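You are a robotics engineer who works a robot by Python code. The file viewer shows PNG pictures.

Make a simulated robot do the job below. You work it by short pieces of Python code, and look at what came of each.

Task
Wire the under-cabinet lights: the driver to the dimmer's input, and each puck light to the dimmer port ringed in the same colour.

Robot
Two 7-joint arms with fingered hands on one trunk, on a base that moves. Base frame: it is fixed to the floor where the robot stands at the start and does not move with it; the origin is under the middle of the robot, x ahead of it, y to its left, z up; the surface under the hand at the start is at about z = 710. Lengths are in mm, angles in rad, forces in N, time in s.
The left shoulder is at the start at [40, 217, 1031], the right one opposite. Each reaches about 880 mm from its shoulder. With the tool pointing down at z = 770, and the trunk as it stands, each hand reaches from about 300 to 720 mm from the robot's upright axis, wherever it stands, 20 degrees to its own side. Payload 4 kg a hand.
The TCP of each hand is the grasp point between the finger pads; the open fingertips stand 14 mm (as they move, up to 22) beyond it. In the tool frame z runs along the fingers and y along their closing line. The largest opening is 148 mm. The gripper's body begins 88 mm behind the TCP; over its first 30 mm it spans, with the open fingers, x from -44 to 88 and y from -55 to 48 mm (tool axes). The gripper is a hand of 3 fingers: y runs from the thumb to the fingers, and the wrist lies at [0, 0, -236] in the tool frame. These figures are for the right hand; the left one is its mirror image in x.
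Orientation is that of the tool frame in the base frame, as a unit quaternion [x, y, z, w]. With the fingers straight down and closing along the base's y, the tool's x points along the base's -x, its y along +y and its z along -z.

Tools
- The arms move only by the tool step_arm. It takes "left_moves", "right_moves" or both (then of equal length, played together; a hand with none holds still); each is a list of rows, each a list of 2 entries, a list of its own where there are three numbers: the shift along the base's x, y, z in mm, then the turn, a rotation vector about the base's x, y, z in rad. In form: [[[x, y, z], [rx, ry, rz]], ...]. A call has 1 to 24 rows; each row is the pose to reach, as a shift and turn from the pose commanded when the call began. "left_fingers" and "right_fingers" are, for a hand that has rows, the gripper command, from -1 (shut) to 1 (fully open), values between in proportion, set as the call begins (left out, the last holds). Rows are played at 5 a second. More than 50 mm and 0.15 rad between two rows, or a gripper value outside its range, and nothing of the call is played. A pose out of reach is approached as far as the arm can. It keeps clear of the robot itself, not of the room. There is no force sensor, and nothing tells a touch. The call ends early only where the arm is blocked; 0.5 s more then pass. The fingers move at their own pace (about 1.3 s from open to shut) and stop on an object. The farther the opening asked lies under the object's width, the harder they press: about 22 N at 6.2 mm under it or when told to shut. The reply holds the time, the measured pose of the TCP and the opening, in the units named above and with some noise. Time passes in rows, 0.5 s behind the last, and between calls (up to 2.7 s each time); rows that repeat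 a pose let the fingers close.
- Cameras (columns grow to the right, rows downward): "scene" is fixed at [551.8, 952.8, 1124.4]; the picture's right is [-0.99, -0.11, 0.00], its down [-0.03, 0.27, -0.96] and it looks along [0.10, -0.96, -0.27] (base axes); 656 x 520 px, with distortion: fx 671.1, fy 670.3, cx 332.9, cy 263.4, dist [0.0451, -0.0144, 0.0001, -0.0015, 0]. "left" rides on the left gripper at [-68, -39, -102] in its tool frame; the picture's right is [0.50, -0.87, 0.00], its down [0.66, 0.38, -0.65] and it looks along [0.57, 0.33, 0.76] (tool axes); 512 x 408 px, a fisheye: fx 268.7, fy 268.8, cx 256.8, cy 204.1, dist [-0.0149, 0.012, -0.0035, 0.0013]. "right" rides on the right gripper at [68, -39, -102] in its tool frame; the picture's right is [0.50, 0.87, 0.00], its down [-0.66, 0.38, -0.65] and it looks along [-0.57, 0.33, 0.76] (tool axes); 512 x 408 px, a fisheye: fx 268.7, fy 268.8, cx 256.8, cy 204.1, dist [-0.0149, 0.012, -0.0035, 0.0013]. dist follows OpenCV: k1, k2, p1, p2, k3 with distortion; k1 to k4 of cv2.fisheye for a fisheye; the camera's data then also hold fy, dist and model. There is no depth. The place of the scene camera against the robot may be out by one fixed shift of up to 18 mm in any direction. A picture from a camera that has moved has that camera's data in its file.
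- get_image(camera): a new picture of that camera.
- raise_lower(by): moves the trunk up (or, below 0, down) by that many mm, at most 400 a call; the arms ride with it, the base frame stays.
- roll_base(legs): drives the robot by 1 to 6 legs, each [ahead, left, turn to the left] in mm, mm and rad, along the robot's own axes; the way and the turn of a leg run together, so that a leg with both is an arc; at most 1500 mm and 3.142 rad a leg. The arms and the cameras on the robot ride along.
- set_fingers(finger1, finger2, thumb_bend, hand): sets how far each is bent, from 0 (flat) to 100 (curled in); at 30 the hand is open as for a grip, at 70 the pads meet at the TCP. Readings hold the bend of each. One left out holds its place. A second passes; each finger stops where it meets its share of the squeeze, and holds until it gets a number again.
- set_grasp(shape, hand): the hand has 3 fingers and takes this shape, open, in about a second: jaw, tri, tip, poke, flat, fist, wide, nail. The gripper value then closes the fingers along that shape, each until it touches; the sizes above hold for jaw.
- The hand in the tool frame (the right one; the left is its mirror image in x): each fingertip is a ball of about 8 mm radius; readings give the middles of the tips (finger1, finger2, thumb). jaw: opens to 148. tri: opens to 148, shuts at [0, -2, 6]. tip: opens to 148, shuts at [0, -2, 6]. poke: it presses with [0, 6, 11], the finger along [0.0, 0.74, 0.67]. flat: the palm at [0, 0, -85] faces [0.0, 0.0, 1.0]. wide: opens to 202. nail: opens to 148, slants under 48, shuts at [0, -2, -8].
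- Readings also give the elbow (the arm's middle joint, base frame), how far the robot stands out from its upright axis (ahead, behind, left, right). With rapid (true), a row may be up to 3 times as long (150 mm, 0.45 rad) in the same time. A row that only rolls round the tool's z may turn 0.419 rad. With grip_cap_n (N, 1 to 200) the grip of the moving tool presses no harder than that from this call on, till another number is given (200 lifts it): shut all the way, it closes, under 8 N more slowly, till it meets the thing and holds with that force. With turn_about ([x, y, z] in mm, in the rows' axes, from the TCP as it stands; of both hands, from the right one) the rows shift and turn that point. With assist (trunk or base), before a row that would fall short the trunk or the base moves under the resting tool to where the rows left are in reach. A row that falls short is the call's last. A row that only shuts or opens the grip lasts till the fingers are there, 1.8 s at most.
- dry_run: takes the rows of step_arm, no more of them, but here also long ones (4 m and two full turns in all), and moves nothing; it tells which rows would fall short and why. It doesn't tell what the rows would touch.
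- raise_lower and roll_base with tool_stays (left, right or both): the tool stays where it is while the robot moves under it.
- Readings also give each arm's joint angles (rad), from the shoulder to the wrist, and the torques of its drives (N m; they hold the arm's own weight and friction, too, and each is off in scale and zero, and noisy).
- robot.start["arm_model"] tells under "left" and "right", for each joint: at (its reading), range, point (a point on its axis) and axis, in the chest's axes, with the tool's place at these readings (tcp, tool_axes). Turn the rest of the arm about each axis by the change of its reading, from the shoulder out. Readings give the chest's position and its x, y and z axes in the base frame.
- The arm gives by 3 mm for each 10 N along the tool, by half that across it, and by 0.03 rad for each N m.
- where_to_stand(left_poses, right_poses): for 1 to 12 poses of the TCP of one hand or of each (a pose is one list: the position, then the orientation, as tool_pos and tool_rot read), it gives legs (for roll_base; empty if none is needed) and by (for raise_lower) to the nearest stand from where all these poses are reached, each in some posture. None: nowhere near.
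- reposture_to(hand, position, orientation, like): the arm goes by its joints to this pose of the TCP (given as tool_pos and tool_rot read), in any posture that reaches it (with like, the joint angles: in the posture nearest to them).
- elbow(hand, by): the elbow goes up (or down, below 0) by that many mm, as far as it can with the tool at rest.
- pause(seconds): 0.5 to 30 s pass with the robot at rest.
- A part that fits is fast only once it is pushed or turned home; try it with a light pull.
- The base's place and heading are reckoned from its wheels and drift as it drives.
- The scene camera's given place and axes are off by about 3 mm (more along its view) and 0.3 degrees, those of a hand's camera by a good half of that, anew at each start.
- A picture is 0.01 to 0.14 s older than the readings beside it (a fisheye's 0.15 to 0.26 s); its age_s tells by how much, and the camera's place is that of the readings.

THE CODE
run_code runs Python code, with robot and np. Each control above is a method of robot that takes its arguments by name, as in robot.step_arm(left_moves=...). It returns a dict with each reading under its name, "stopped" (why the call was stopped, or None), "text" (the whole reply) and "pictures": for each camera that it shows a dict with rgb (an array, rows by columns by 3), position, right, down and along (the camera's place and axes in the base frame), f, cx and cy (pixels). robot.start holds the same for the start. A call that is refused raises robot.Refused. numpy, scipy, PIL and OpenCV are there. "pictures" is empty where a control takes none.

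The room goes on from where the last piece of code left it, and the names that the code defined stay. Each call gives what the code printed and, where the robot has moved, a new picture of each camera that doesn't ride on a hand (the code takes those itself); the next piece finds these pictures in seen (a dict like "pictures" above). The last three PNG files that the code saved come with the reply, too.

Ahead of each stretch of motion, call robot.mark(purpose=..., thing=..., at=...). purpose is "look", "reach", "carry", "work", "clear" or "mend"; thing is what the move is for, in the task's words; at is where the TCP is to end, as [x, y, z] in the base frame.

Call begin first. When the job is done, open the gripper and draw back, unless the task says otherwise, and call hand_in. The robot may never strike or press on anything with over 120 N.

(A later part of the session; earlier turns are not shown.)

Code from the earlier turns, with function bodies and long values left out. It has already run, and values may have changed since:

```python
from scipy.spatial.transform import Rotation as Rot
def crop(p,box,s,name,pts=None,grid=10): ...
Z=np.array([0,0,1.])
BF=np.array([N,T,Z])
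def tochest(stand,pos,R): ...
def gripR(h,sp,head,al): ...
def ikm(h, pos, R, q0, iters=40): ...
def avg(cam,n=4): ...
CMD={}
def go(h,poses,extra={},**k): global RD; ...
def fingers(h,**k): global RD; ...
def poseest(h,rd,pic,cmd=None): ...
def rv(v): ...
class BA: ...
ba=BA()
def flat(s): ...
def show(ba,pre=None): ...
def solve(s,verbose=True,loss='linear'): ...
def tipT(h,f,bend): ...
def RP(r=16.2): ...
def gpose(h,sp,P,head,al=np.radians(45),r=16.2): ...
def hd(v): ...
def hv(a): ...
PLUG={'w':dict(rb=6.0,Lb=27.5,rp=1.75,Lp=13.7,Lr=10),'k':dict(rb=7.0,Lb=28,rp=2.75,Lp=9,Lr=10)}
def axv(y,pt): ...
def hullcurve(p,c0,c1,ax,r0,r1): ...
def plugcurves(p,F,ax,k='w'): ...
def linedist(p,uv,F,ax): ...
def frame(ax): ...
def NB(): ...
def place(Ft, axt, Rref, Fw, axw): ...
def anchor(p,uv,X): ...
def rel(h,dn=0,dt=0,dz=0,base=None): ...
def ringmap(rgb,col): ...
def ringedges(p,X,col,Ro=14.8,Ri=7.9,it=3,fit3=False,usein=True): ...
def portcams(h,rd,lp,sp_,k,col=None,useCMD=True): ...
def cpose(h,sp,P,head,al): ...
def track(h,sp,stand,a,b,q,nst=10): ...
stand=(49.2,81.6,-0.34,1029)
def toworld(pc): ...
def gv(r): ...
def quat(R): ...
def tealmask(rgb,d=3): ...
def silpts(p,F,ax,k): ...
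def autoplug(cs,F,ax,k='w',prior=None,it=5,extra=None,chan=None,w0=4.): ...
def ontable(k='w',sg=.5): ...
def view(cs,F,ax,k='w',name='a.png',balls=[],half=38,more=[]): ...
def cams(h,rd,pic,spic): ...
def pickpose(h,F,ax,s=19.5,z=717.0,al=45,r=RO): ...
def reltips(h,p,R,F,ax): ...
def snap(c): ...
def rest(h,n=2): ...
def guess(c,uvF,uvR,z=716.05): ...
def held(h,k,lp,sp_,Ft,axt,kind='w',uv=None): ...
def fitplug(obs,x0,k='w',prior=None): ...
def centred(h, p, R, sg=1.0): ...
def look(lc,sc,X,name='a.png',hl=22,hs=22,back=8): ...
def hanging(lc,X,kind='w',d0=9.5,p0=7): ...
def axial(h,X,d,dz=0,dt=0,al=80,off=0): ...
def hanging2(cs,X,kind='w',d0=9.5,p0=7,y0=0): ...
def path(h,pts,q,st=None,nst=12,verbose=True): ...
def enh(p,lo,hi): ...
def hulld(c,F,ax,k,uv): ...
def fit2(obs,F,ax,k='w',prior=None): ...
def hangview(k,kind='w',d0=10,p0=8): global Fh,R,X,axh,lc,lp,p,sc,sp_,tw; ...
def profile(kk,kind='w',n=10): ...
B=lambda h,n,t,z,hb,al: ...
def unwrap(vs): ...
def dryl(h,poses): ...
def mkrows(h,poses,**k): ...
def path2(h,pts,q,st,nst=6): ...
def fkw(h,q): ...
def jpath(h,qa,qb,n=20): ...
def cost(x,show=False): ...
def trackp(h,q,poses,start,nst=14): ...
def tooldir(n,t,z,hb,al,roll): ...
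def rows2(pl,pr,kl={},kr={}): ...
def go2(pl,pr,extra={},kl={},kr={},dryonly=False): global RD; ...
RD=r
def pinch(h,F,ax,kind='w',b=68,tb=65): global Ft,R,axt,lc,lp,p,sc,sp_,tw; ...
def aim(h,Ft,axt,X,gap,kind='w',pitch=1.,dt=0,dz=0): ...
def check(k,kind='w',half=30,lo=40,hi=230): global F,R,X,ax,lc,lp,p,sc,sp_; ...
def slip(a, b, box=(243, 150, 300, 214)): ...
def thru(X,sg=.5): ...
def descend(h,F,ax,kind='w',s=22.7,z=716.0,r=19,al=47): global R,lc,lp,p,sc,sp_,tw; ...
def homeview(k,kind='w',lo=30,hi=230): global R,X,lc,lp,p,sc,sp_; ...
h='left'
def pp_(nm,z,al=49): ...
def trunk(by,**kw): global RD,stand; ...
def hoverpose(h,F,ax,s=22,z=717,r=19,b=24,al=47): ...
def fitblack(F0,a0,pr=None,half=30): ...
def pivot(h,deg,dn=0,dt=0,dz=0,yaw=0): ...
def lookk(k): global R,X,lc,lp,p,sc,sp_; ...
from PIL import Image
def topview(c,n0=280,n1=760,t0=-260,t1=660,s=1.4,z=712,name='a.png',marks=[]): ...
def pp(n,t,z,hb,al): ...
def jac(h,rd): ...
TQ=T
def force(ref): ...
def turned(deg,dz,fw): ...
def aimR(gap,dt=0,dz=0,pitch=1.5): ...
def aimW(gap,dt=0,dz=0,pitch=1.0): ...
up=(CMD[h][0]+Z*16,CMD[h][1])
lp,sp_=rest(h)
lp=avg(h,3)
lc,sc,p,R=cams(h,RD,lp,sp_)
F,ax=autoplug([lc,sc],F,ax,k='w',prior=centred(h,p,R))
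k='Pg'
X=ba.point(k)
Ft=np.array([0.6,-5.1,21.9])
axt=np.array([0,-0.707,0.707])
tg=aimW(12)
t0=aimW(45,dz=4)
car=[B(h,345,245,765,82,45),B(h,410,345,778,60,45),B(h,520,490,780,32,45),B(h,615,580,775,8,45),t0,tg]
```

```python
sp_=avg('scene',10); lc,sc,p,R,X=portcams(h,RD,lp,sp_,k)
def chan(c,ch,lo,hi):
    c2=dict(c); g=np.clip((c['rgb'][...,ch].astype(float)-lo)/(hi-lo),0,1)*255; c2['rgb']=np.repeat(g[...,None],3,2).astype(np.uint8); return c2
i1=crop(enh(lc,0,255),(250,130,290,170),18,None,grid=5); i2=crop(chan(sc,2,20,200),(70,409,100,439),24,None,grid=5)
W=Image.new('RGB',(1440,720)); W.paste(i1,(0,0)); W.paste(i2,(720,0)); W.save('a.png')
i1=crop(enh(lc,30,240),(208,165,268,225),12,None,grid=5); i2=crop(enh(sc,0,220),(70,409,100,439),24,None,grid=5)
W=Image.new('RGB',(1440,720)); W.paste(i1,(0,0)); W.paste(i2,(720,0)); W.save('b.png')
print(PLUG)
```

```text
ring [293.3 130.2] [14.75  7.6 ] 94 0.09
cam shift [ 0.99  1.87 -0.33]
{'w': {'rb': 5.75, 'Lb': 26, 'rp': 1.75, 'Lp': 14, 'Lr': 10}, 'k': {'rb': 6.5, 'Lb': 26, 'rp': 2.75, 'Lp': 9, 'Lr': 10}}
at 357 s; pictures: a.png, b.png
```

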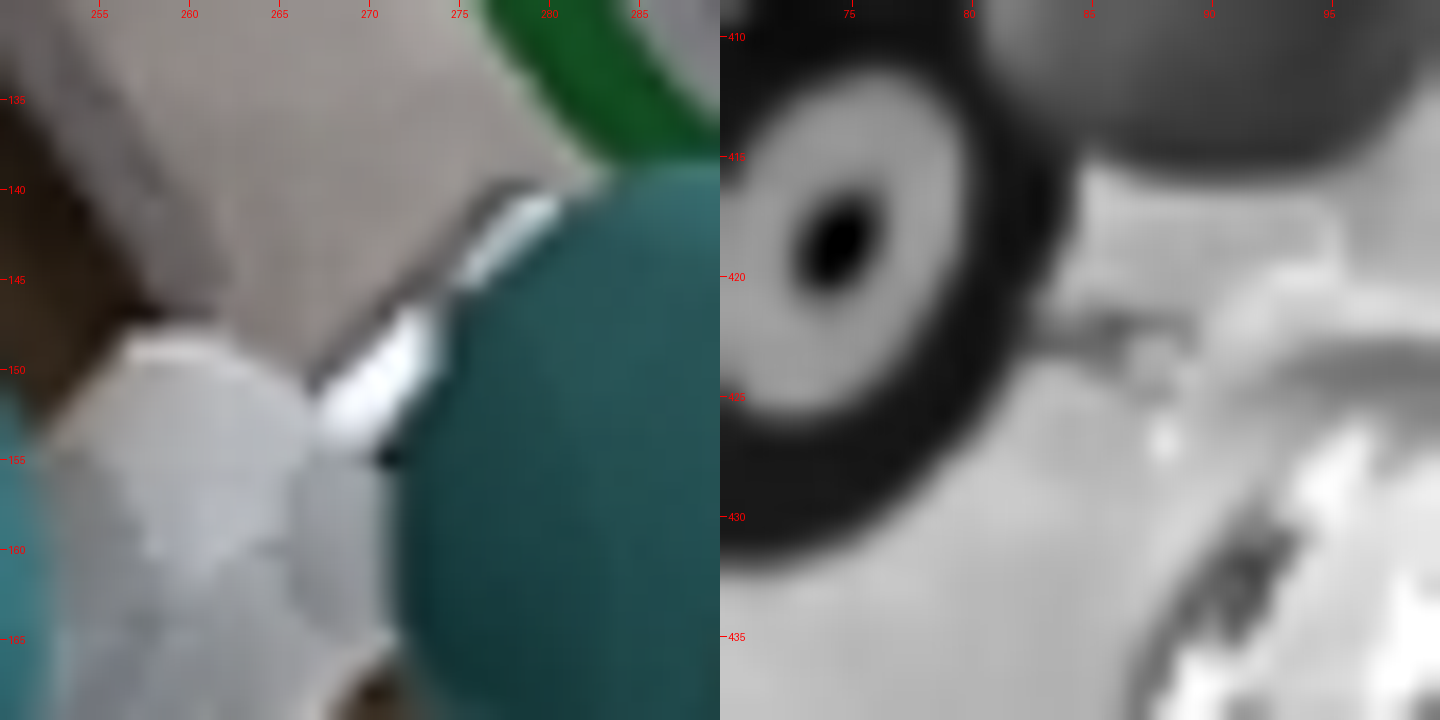

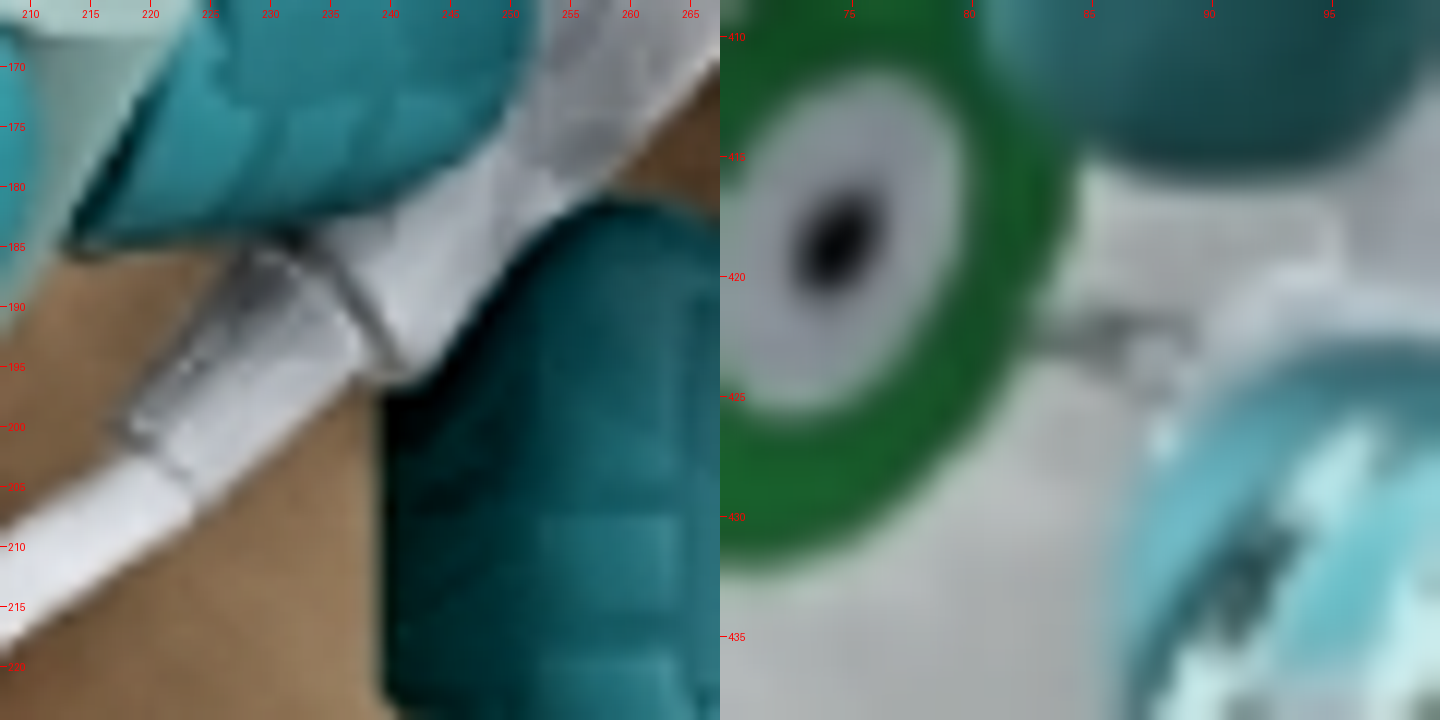

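```python
obs=[(lc,'axis',np.array([268.9,152.5]),.5),(lc,'tip',np.array([279.2,141.8]),.8),(lc,'e',np.array([220.3,203.2]),1.0)]
obs+=[(lc,'sil',np.array(u),.6) for u in [(256.3,148.2),(260.5,147.9),(264.5,149.8),(252.6,153.2),(270.5,165.2),(266.5,169.6),(260.5,177.2),(241.5,196.6)]]
obs+=[(sc,'axis',np.array([83.5,422.5]),.4),(sc,'axis',np.array([88,423.7]),.4),(sc,'sil',np.array([93.5,419.6]),.6),(sc,'sil',np.array([98,420.7]),.8)]
F,ax=fit2(obs,p+R@Ft,R@axt,'w',prior=centred(h,p,R))
print('tip-port',BF@(F+ax*14-X)); tw=reltips(h,p,R,F,ax)
view([enh(lc,20,240),enh(sc,0,220)],F,ax,k='w',half=30,more=[[X-NB()*s_ for s_ in range(0,70,5)]])
print(R.T@(F-p),R.T@ax)
```

```text
F [716.91 603.29 761.92] yawB -3.3 pitch -1.2 sd [0.32 0.49 0.55] [1.07 1.6 ] res [-0.7  0.1 -0.5 -0.8  0.1 -0.3 -0.7  1.6  0.2 -0.4  0.  -0.6 -0.5  0.8
 -0.4  0.1  0.4 -0.8 -0.6]
tip-port [-12.47   1.76  -0.3 ]
tips rel [[-17.6, 9.6, 2.6], [-17.6, -11.3, 2.0], [-3.0, 0.2, 18.0]]
box (197, 113, 307, 223) 6
box (72, 402, 122, 452) 14
[ 0.24 -4.94 20.47] [ 0.06 -0.68  0.73]
at 357 s; pictures: a.png
```

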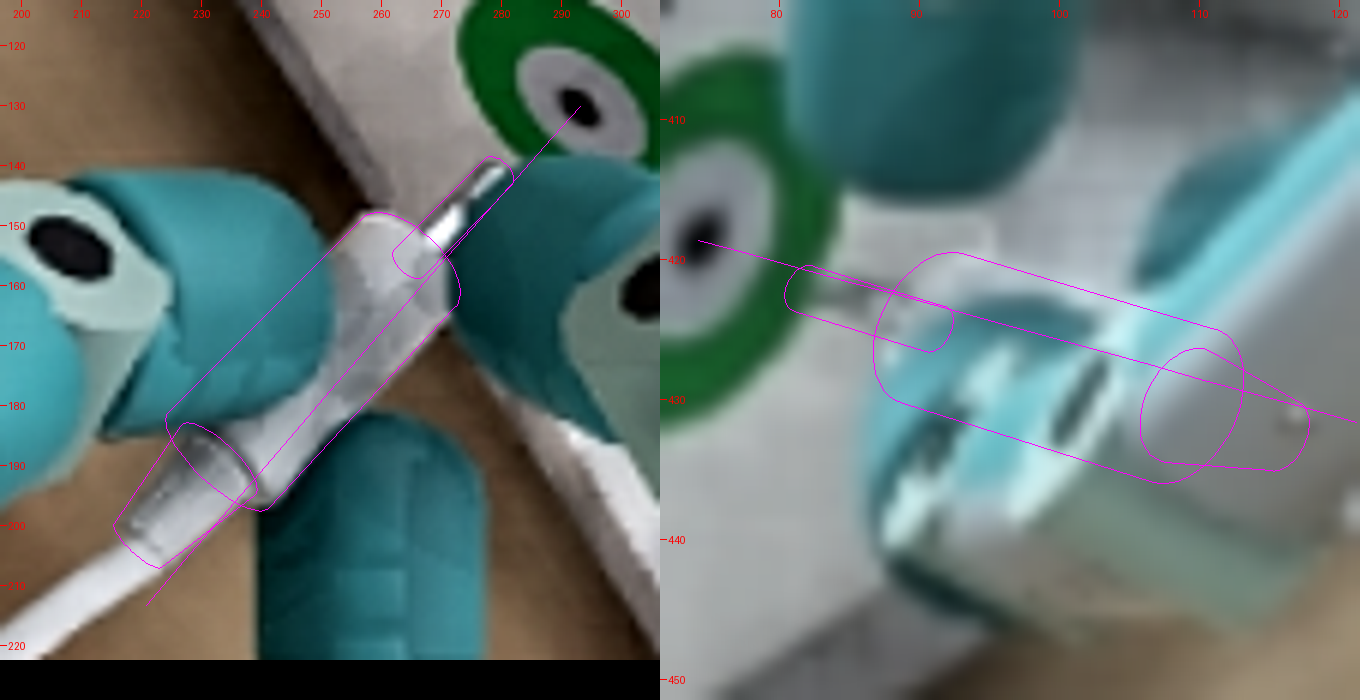

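```python
Ft=np.array([0.3,-5.0,20.7]); axt=np.array([0.04,-0.692,0.72]); axt/=np.linalg.norm(axt)
print('tip-port now',BF@(p+R@(Ft+14*axt)-X))
off=(CMD[h][0]-p)*.85; print(BF@off)
a1=aim(h,Ft,axt,X,1.5); a1=(a1[0]+off,a1[1])
robot.mark(purpose='carry',thing="the green lead's plug to the green puck light's port",at=[float(x) for x in a1[0]])
go(h,[a1],vmax=4)
check(k,lo=0,hi=220)
```

```text
tip-port now [-12.25   1.96  -0.18]
[-0.6  -1.95  0.52]
left stopped None pos [865.9 330.1 774.5] err(n,t,z) [-0.84 -0.17  1.88] roterr [ 5.31  4.41 -5.14] q [1.602, 0.984, -2.152, 1.218, 1.323, -0.339, -2.372] bend [68.0, 67.0, 65.0]
ring [281.41 136.42] [14.57  7.5 ] 80 0.08
cam shift [ 0.09  0.88 -0.43]
tip-port [-2.99 -0.75  0.66]
box (198, 113, 308, 223) 6
box (68, 398, 118, 448) 14
b boxes [243 115] 12 [ 63 403] 20
at 359 s; pictures: scene, a.png, b.png
```

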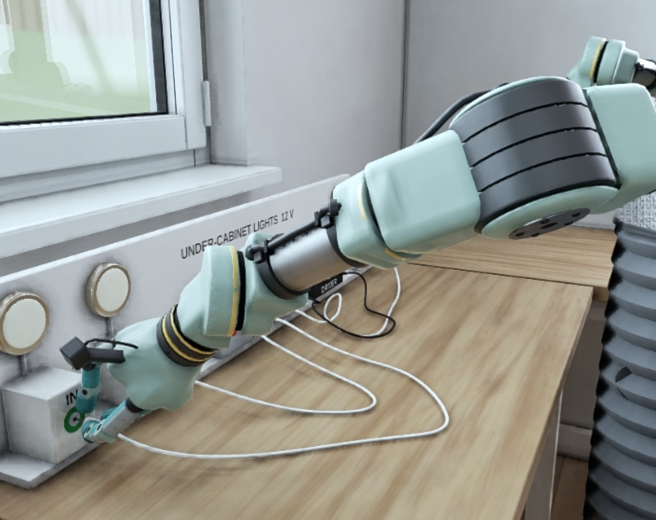

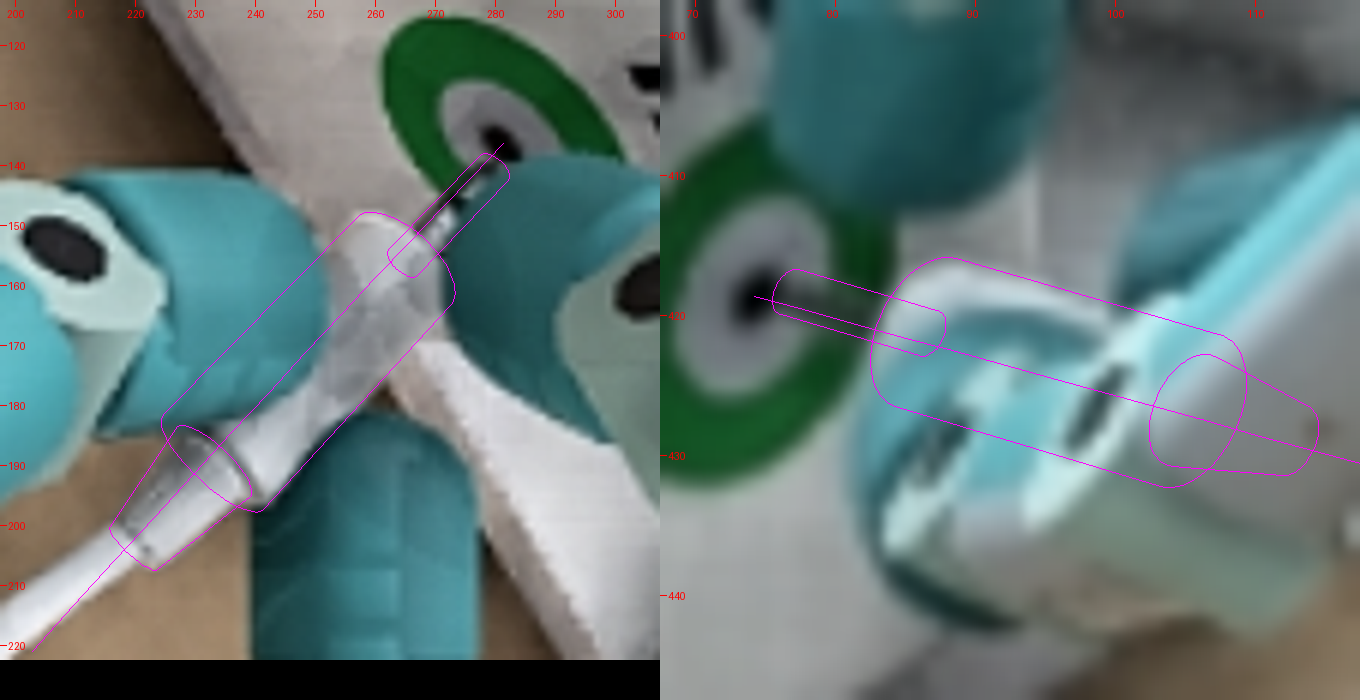

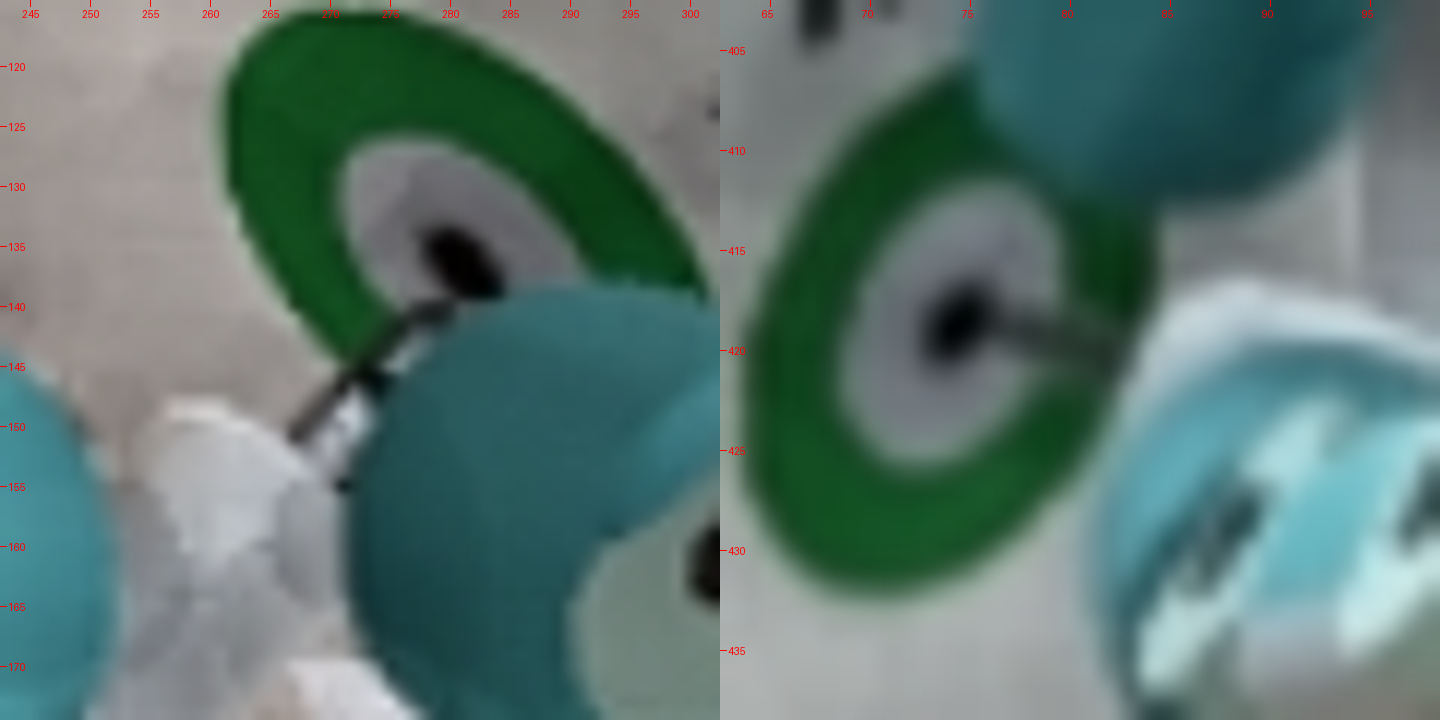

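```python
a2=(CMD[h][0]+BF.T@np.array([2.0,0.75,-0.7]),CMD[h][1])
go(h,[a2],vmax=2)
check(k,lo=0,hi=220)
```

```text
left stopped None pos [868.  330.3 772.1] err(n,t,z) [-0.92 -0.04  0.18] roterr [ 5.31  4.41 -5.14] q [1.602, 0.974, -2.159, 1.199, 1.354, -0.33, -2.402] bend [68.0, 67.0, 65.0]
ring [279.25 140.46] [14.68  7.54] 70 0.1
cam shift [0.83 1.09 0.02]
tip-port [ 0.13 -0.19  0.23]
box (198, 113, 308, 223) 6
box (66, 398, 116, 448) 14
b boxes [241 119] 12 [ 63 403] 20
at 360 s; pictures: scene, a.png, b.png
```

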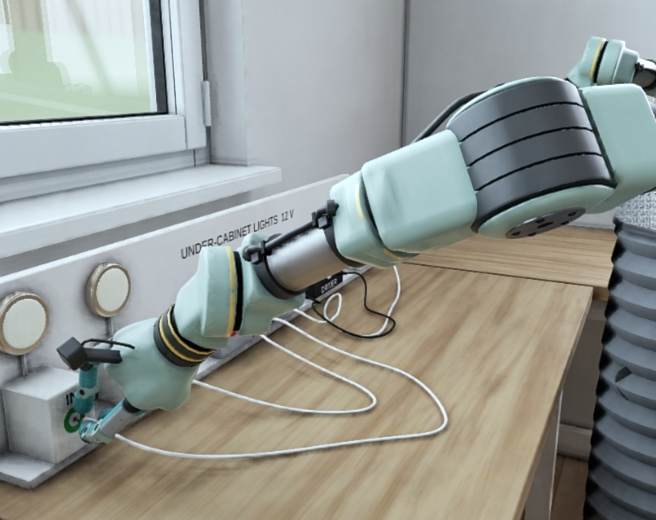

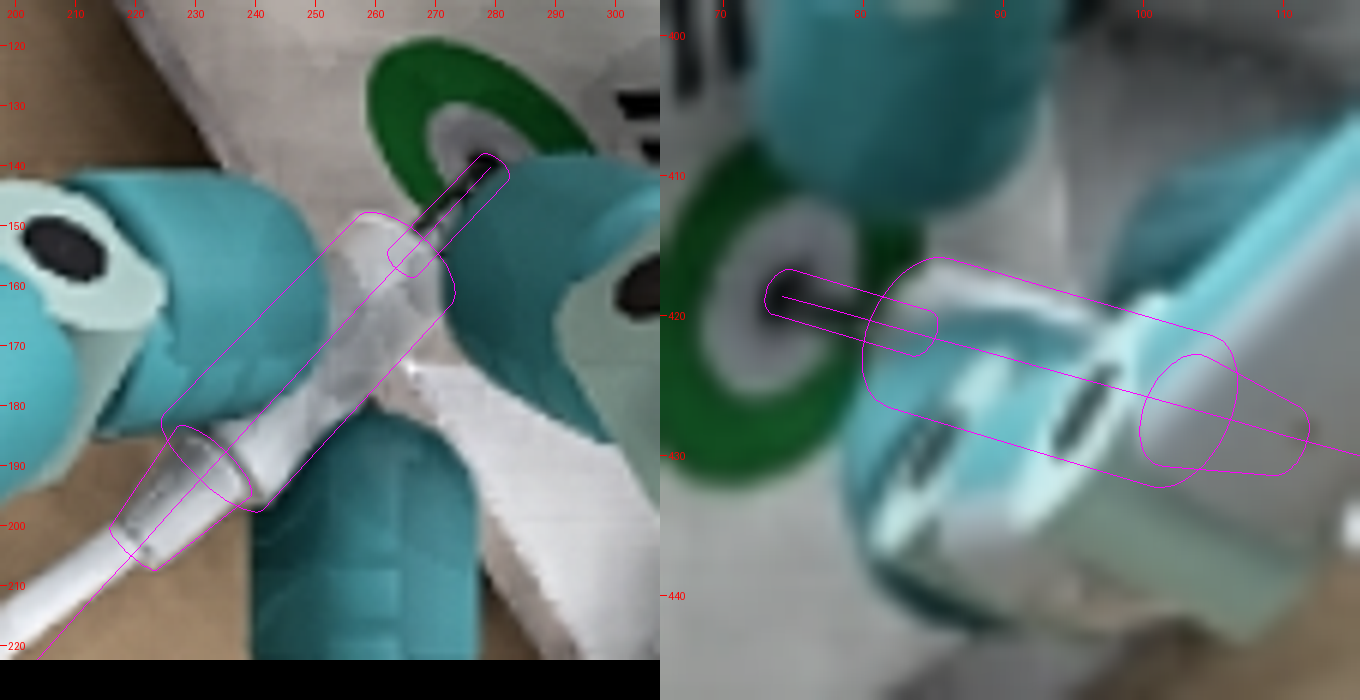

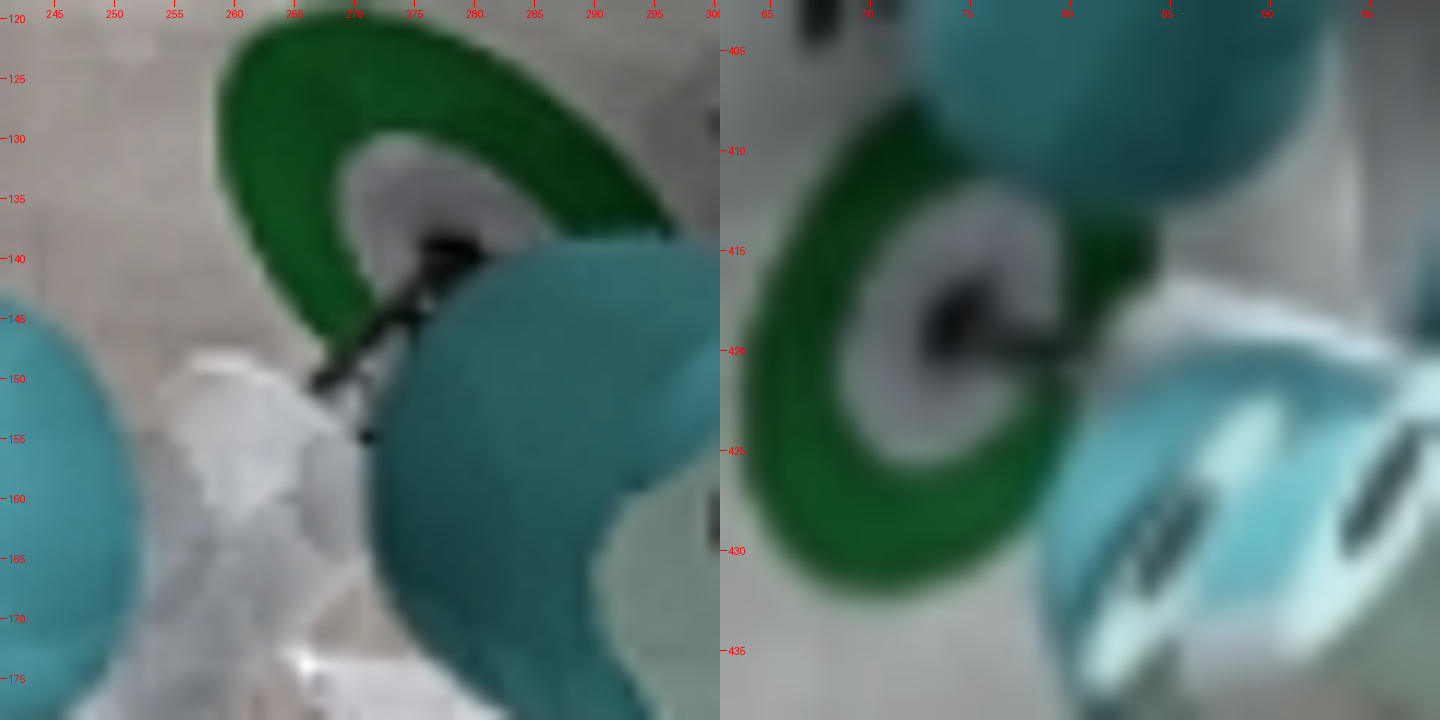

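```python
TQ['free']=RD[h+'_joint torques']
a3=(CMD[h][0]+BF.T@np.array([7.2,0.1,-0.1]),CMD[h][1])
robot.mark(purpose='work',thing="start the plug into the green puck light's port",at=[float(x) for x in a3[0]])
go(h,[a3],vmax=2)
print(force(TQ['free']))
check(k,lo=0,hi=220)
```

```text
left stopped None pos [874.5 329.8 772.3] err(n,t,z) [-1.82  1.54  0.48] roterr [ 6.34  5.93 -4.67] q [1.599, 0.955, -2.166, 1.164, 1.421, -0.321, -2.463] bend [68.0, 67.0, 65.0]
[ 6.3  1.1 -2.9]
ring [276.01 146.54] [14.59  7.5 ] 62 0.11
cam shift [-0.19  0.94 -0.69]
tip-port [ 5.02  0.35 -0.88]
box (198, 113, 308, 223) 6
box (62, 398, 112, 448) 14
b boxes [237 126] 12 [ 63 403] 20
at 361 s; pictures: scene, a.png, b.png
```

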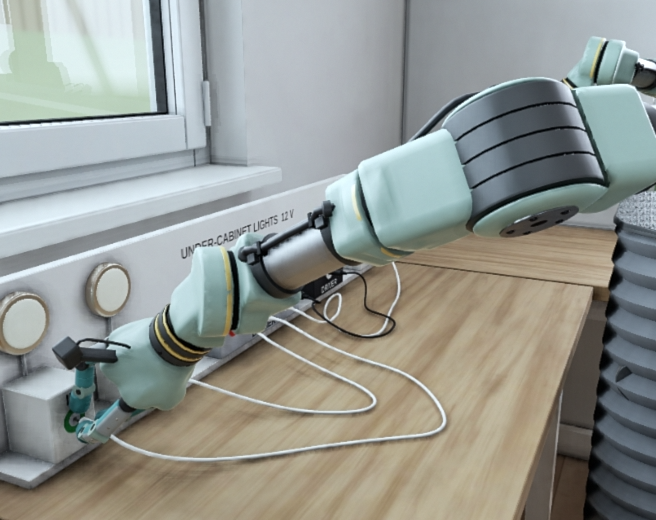

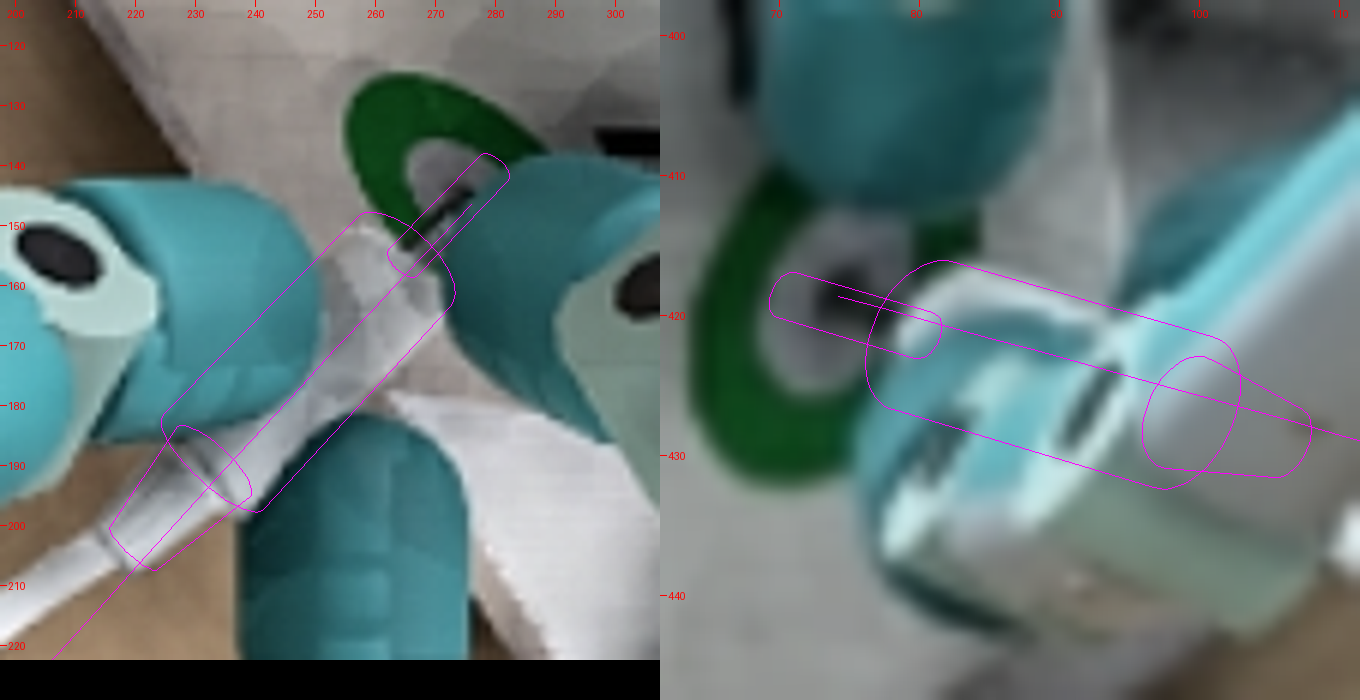

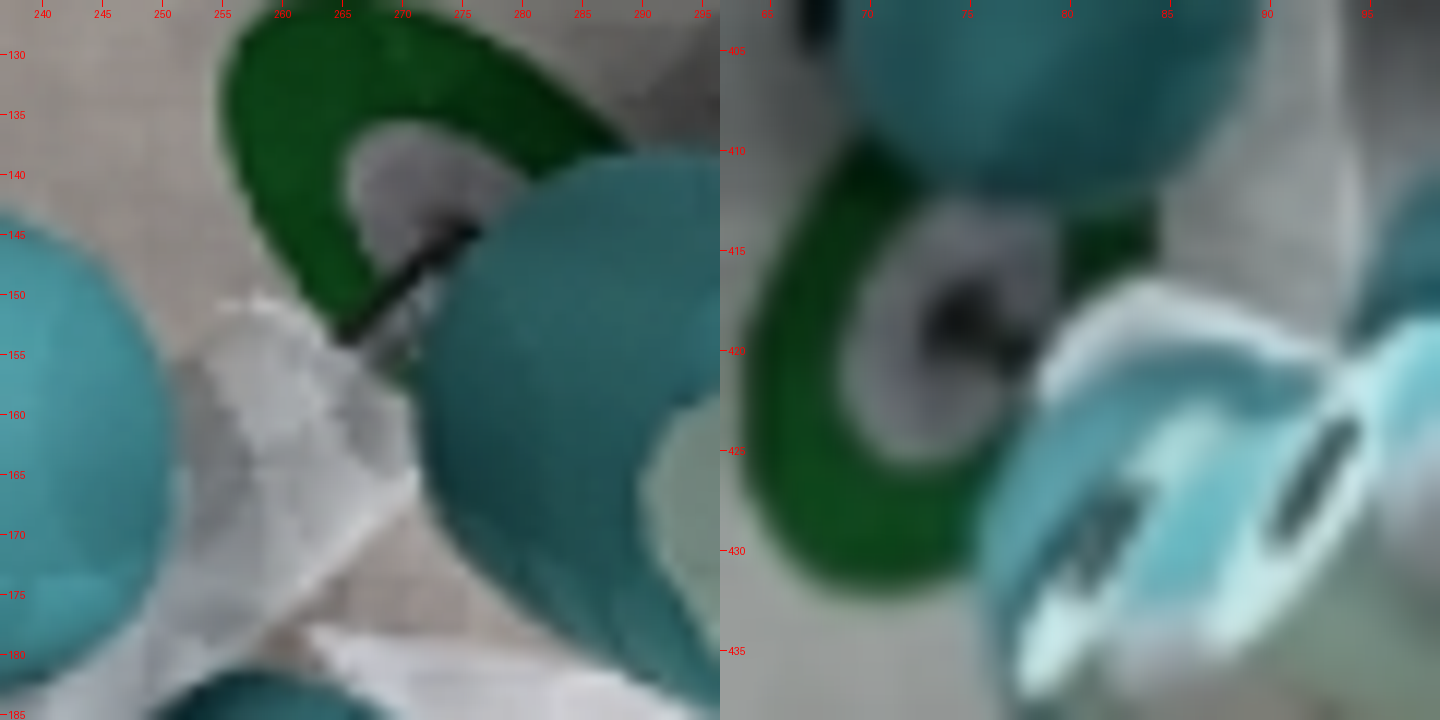

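```python
i1=crop(enh(lc,60,230),(208,140,280,212),10,None,grid=5); i2=crop(enh(sc,20,230),(68,408,98,438),24,None,grid=5)
W=Image.new('RGB',(1440,720)); W.paste(i1,(0,0)); W.paste(i2,(720,0)); W.save('b.png')
obs=[(lc,'e',np.array([217.8,203.8]),1.0)]
obs+=[(lc,'sil',np.array(u),.6) for u in [(255,150.6),(259,150.4),(263,152.4),(251.5,155.5),(270.5,167.3),(266,171.4),(260.5,177.4),(238.5,198.8)]]
obs+=[(sc,'sil',np.array(u),.4) for u in [(83.7,416.2),(88,417.8),(92,419.6),(80.5,418.2),(78.6,421.3)]]
F,ax=fit2(obs,X-NB()*11,NB(),'w',prior=thru(X,.4))
print('pin out',(X-F)@ax); tw=reltips(h,p,R,F,ax)
view([enh(lc,20,240),enh(sc,0,220)],F,ax,k='w',half=30,more=[[X-NB()*s_ for s_ in range(0,70,5)]])
```

```text
F [733.76 600.25 760.39] yawB 2.6 pitch 9.1 sd [0.38 0.38 0.31] [1.54 2.41] res [-1.3  1.6  1.9 -0.3 -0.2  0.1  0.5 -0.   0.5 -0.4  0.6  0.8  0.4 -0.5
 -0.9 -0.  -0.1  0. ]
pin out 9.722847349494746
tips rel [[-17.0, 11.1, 5.8], [-18.3, -9.5, 4.5], [0.5, 1.2, 18.7]]
box (196, 115, 306, 225) 6
box (63, 399, 113, 449) 14
at 361 s; pictures: b.png, a.png
```

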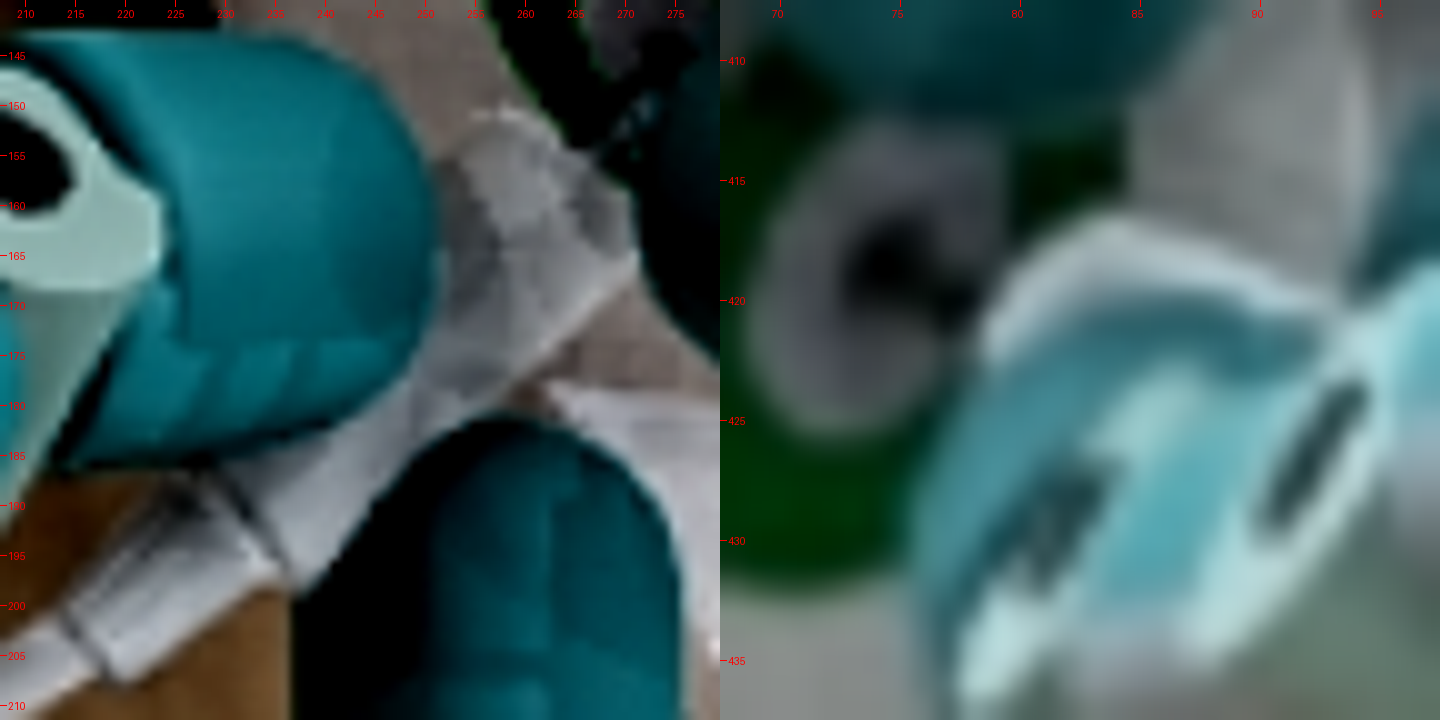

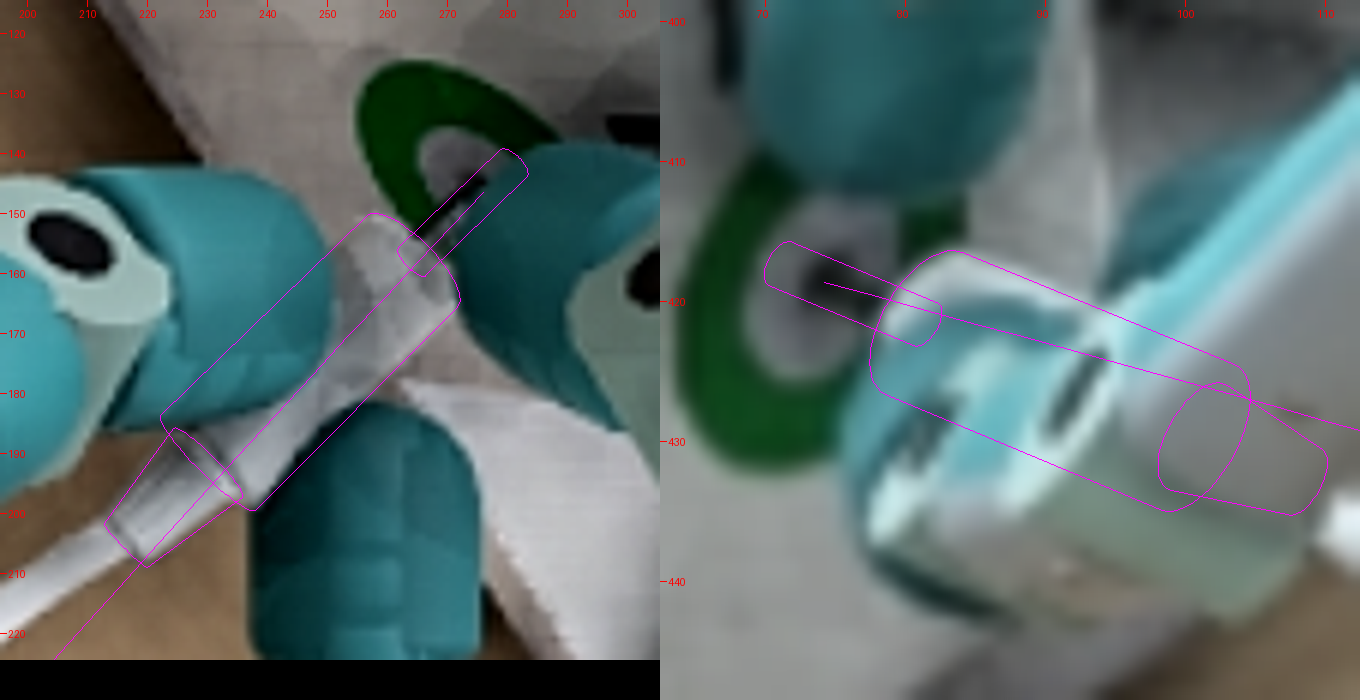

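```python
seq=[axial(h,X,33,8,al=58),axial(h,X,43,0,al=68),axial(h,X,46,-8.3,al=78)]
dryl(h,seq+[axial(h,X,39,-3.6,al=81),axial(h,X,17,0,al=82)])
q=np.array(RD[h+'_joint angles'])
pp=[CMD[h]]+seq+[axial(h,X,39,-3.6,al=81),axial(h,X,17,0,al=82)]
for a,b in zip(pp[:-1],pp[1:]):
    for s in np.linspace(0,1,6)[1:]:
        P_=a[0]*(1-s)+b[0]*s; R_=Rot.from_rotvec(Rot.from_matrix(b[1]@a[1].T).as_rotvec()*s).as_matrix()@a[1]
        q,o=ikm(h,*tochest(stand,P_,R_),q,60)
    print(q.round(2),o)
robot.mark(purpose='work',thing="shift the grip behind the plug at the green puck light's port",at=[float(x) for x in seq[-1][0]])
fingers(h,finger1=62,finger2=62,thumb_bend=65)
hangview(k)
```

```text
every row is in reach
[ 1.25  1.07 -1.69  1.23  0.78 -0.24 -2.16] True
[ 0.76  1.05 -1.05  1.27  0.26 -0.2  -1.97] True
[ 0.45  0.89 -0.55  1.2  -0.08 -0.04 -2.04] True
[ 0.44  0.83 -0.46  1.15 -0.13  0.03 -2.1 ] True
[ 0.52  0.79 -0.5   1.04 -0.16  0.08 -2.12] True
[62.0, 62.0, 65.0] [[-19.2, 10.8, 5.1], [20.4, 11.4, 6.2], [-0.1, -16.1, 6.1]] None
ring [273.42 147.43] [14.51  7.42] 65 0.26
cam shift [ 0.18  0.69 -0.27]
F [732.83 600.45 760.96] yawB 0.8 pitch 5.6 sd [0.2  0.29 0.33] [1.19 1.89] n [25, 11] rms 0.82
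pin out 10.567567830813674
tips rel [[-19.5, 18.9, 1.2], [-18.2, -20.7, -0.2], [1.9, 0.2, 18.1]]
relief end [-46.35  -0.79  -4.46] tips [[-30.3, 18.3, -1.6], [-28.3, -21.2, -3.0], [-10.4, -0.1, 17.3]]
box (170, 94, 326, 250) 4
box (54, 389, 124, 459) 10
at 362 s; pictures: scene, a.png
```

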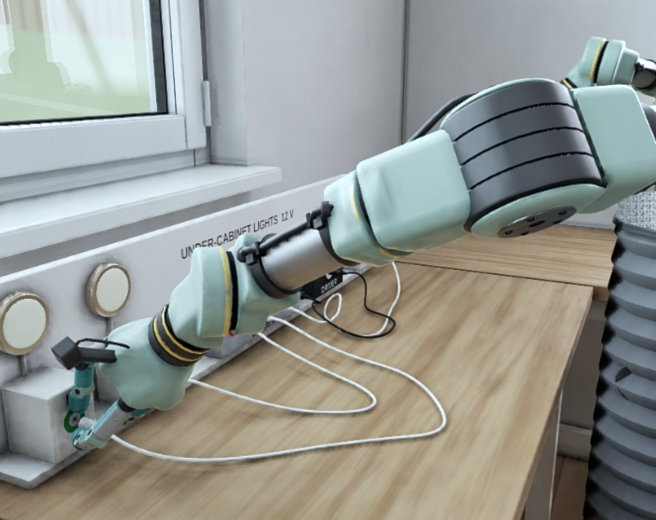

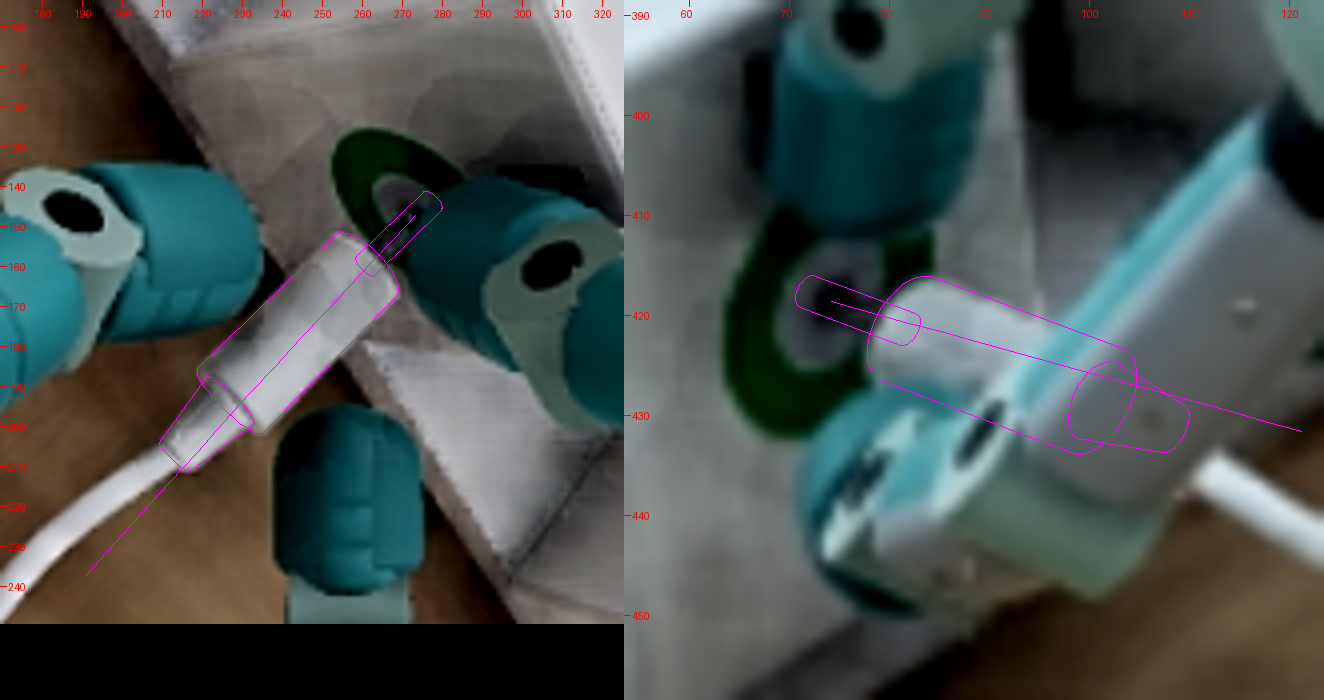

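```python
fingers(h,finger1=60.5,finger2=60.5,thumb_bend=65.5)
offH=BF.T@np.array([0,-0.8,0.2])
seq=[axial(h,X,33,8,al=58,off=offH),axial(h,X,43,0,al=68,off=offH)]
print(len(mkrows(h,seq,vmax=5,wmax=.04)))
go(h,seq,vmax=5,wmax=.04)
print(BF@np.array(RD['left_elbow']))
hangview(k)
```

```text
[60.0, 60.0, 65.0] [[-23.5, 12.9, 5.8], [22.9, 12.8, 5.9], [-0.1, -16.1, 6.1]] None
12
left stopped None pos [854.  335.4 764.9] err(n,t,z) [ 0.08 -0.66  0.53] roterr [ 3.1   6.58 -2.09] q [0.805, 1.084, -1.117, 1.323, 0.19, -0.241, -1.847] bend [60.0, 60.0, 65.0]
[211.1  623.61 949.8 ]
ring [278.72 126.67] [14.54  7.5 ] 92 0.07
cam shift [ 0.29  0.76 -0.15]
F [732.95 600.37 760.34] yawB 4.1 pitch 10.6 sd [0.5  0.47 0.34] [1.37 1.5 ] n [23, 15] rms 0.92
pin out 10.511927792779547
tips rel [[-37.0, 25.9, -3.1], [-40.1, -20.4, -2.6], [-22.7, 1.7, 21.3]]
relief end [-45.69  -2.87  -8.23] tips [[-48.0, 22.9, -11.5], [-47.8, -23.5, -11.5], [-36.7, -0.5, 15.2]]
box (193, 78, 335, 220) 5
box (54, 390, 124, 460) 10
at 366 s; pictures: scene, a.png
```

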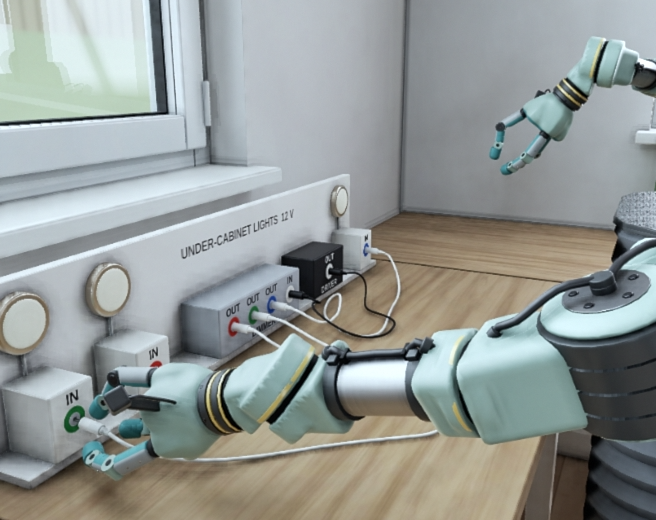

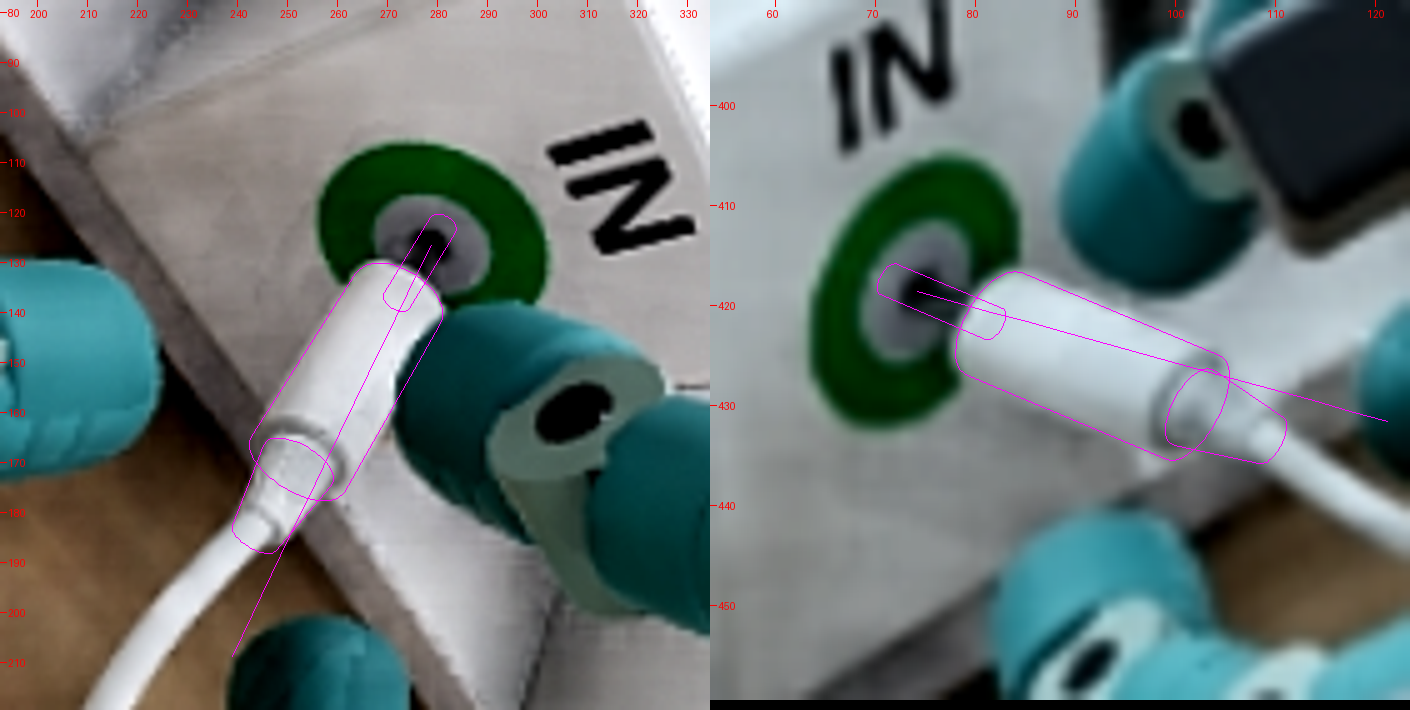

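```python
s3=axial(h,X,46,-8.3,al=78,off=BF.T@np.array([0,-0.6,0]))
go(h,[s3],vmax=4,wmax=.04)
print(BF@np.array(RD['left_elbow']))
hangview(k,p0=6)
```

```text
left stopped None pos [850.7 337.1 755.7] err(n,t,z) [-0.29 -0.34  0.83] roterr [ 1.47  3.17 -2.06] q [0.445, 0.913, -0.562, 1.26, -0.199, -0.086, -1.874] bend [60.0, 60.0, 65.0]
[185.03 592.21 879.4 ]
ring [281.84 124.04] [14.54  7.5 ] 102 0.24
cam shift [ 0.18  0.89 -0.62]
F [733.26 600.36 760.39] yawB 1.6 pitch 9.3 sd [0.64 0.58 0.28] [2.11 2.33] n [14, 18] rms 0.75
pin out 10.213940943131389
tips rel [[-40.9, 25.3, -13.0], [-42.0, -21.1, -12.8], [-30.6, 1.7, 13.9]]
relief end [-45.61  -1.39  -7.35] tips [[-49.0, 23.8, -21.0], [-48.9, -22.6, -21.0], [-42.6, 0.4, 7.3]]
box (203, 74, 343, 214) 5
box (54, 389, 124, 459) 10
at 367 s; pictures: scene, a.png
```

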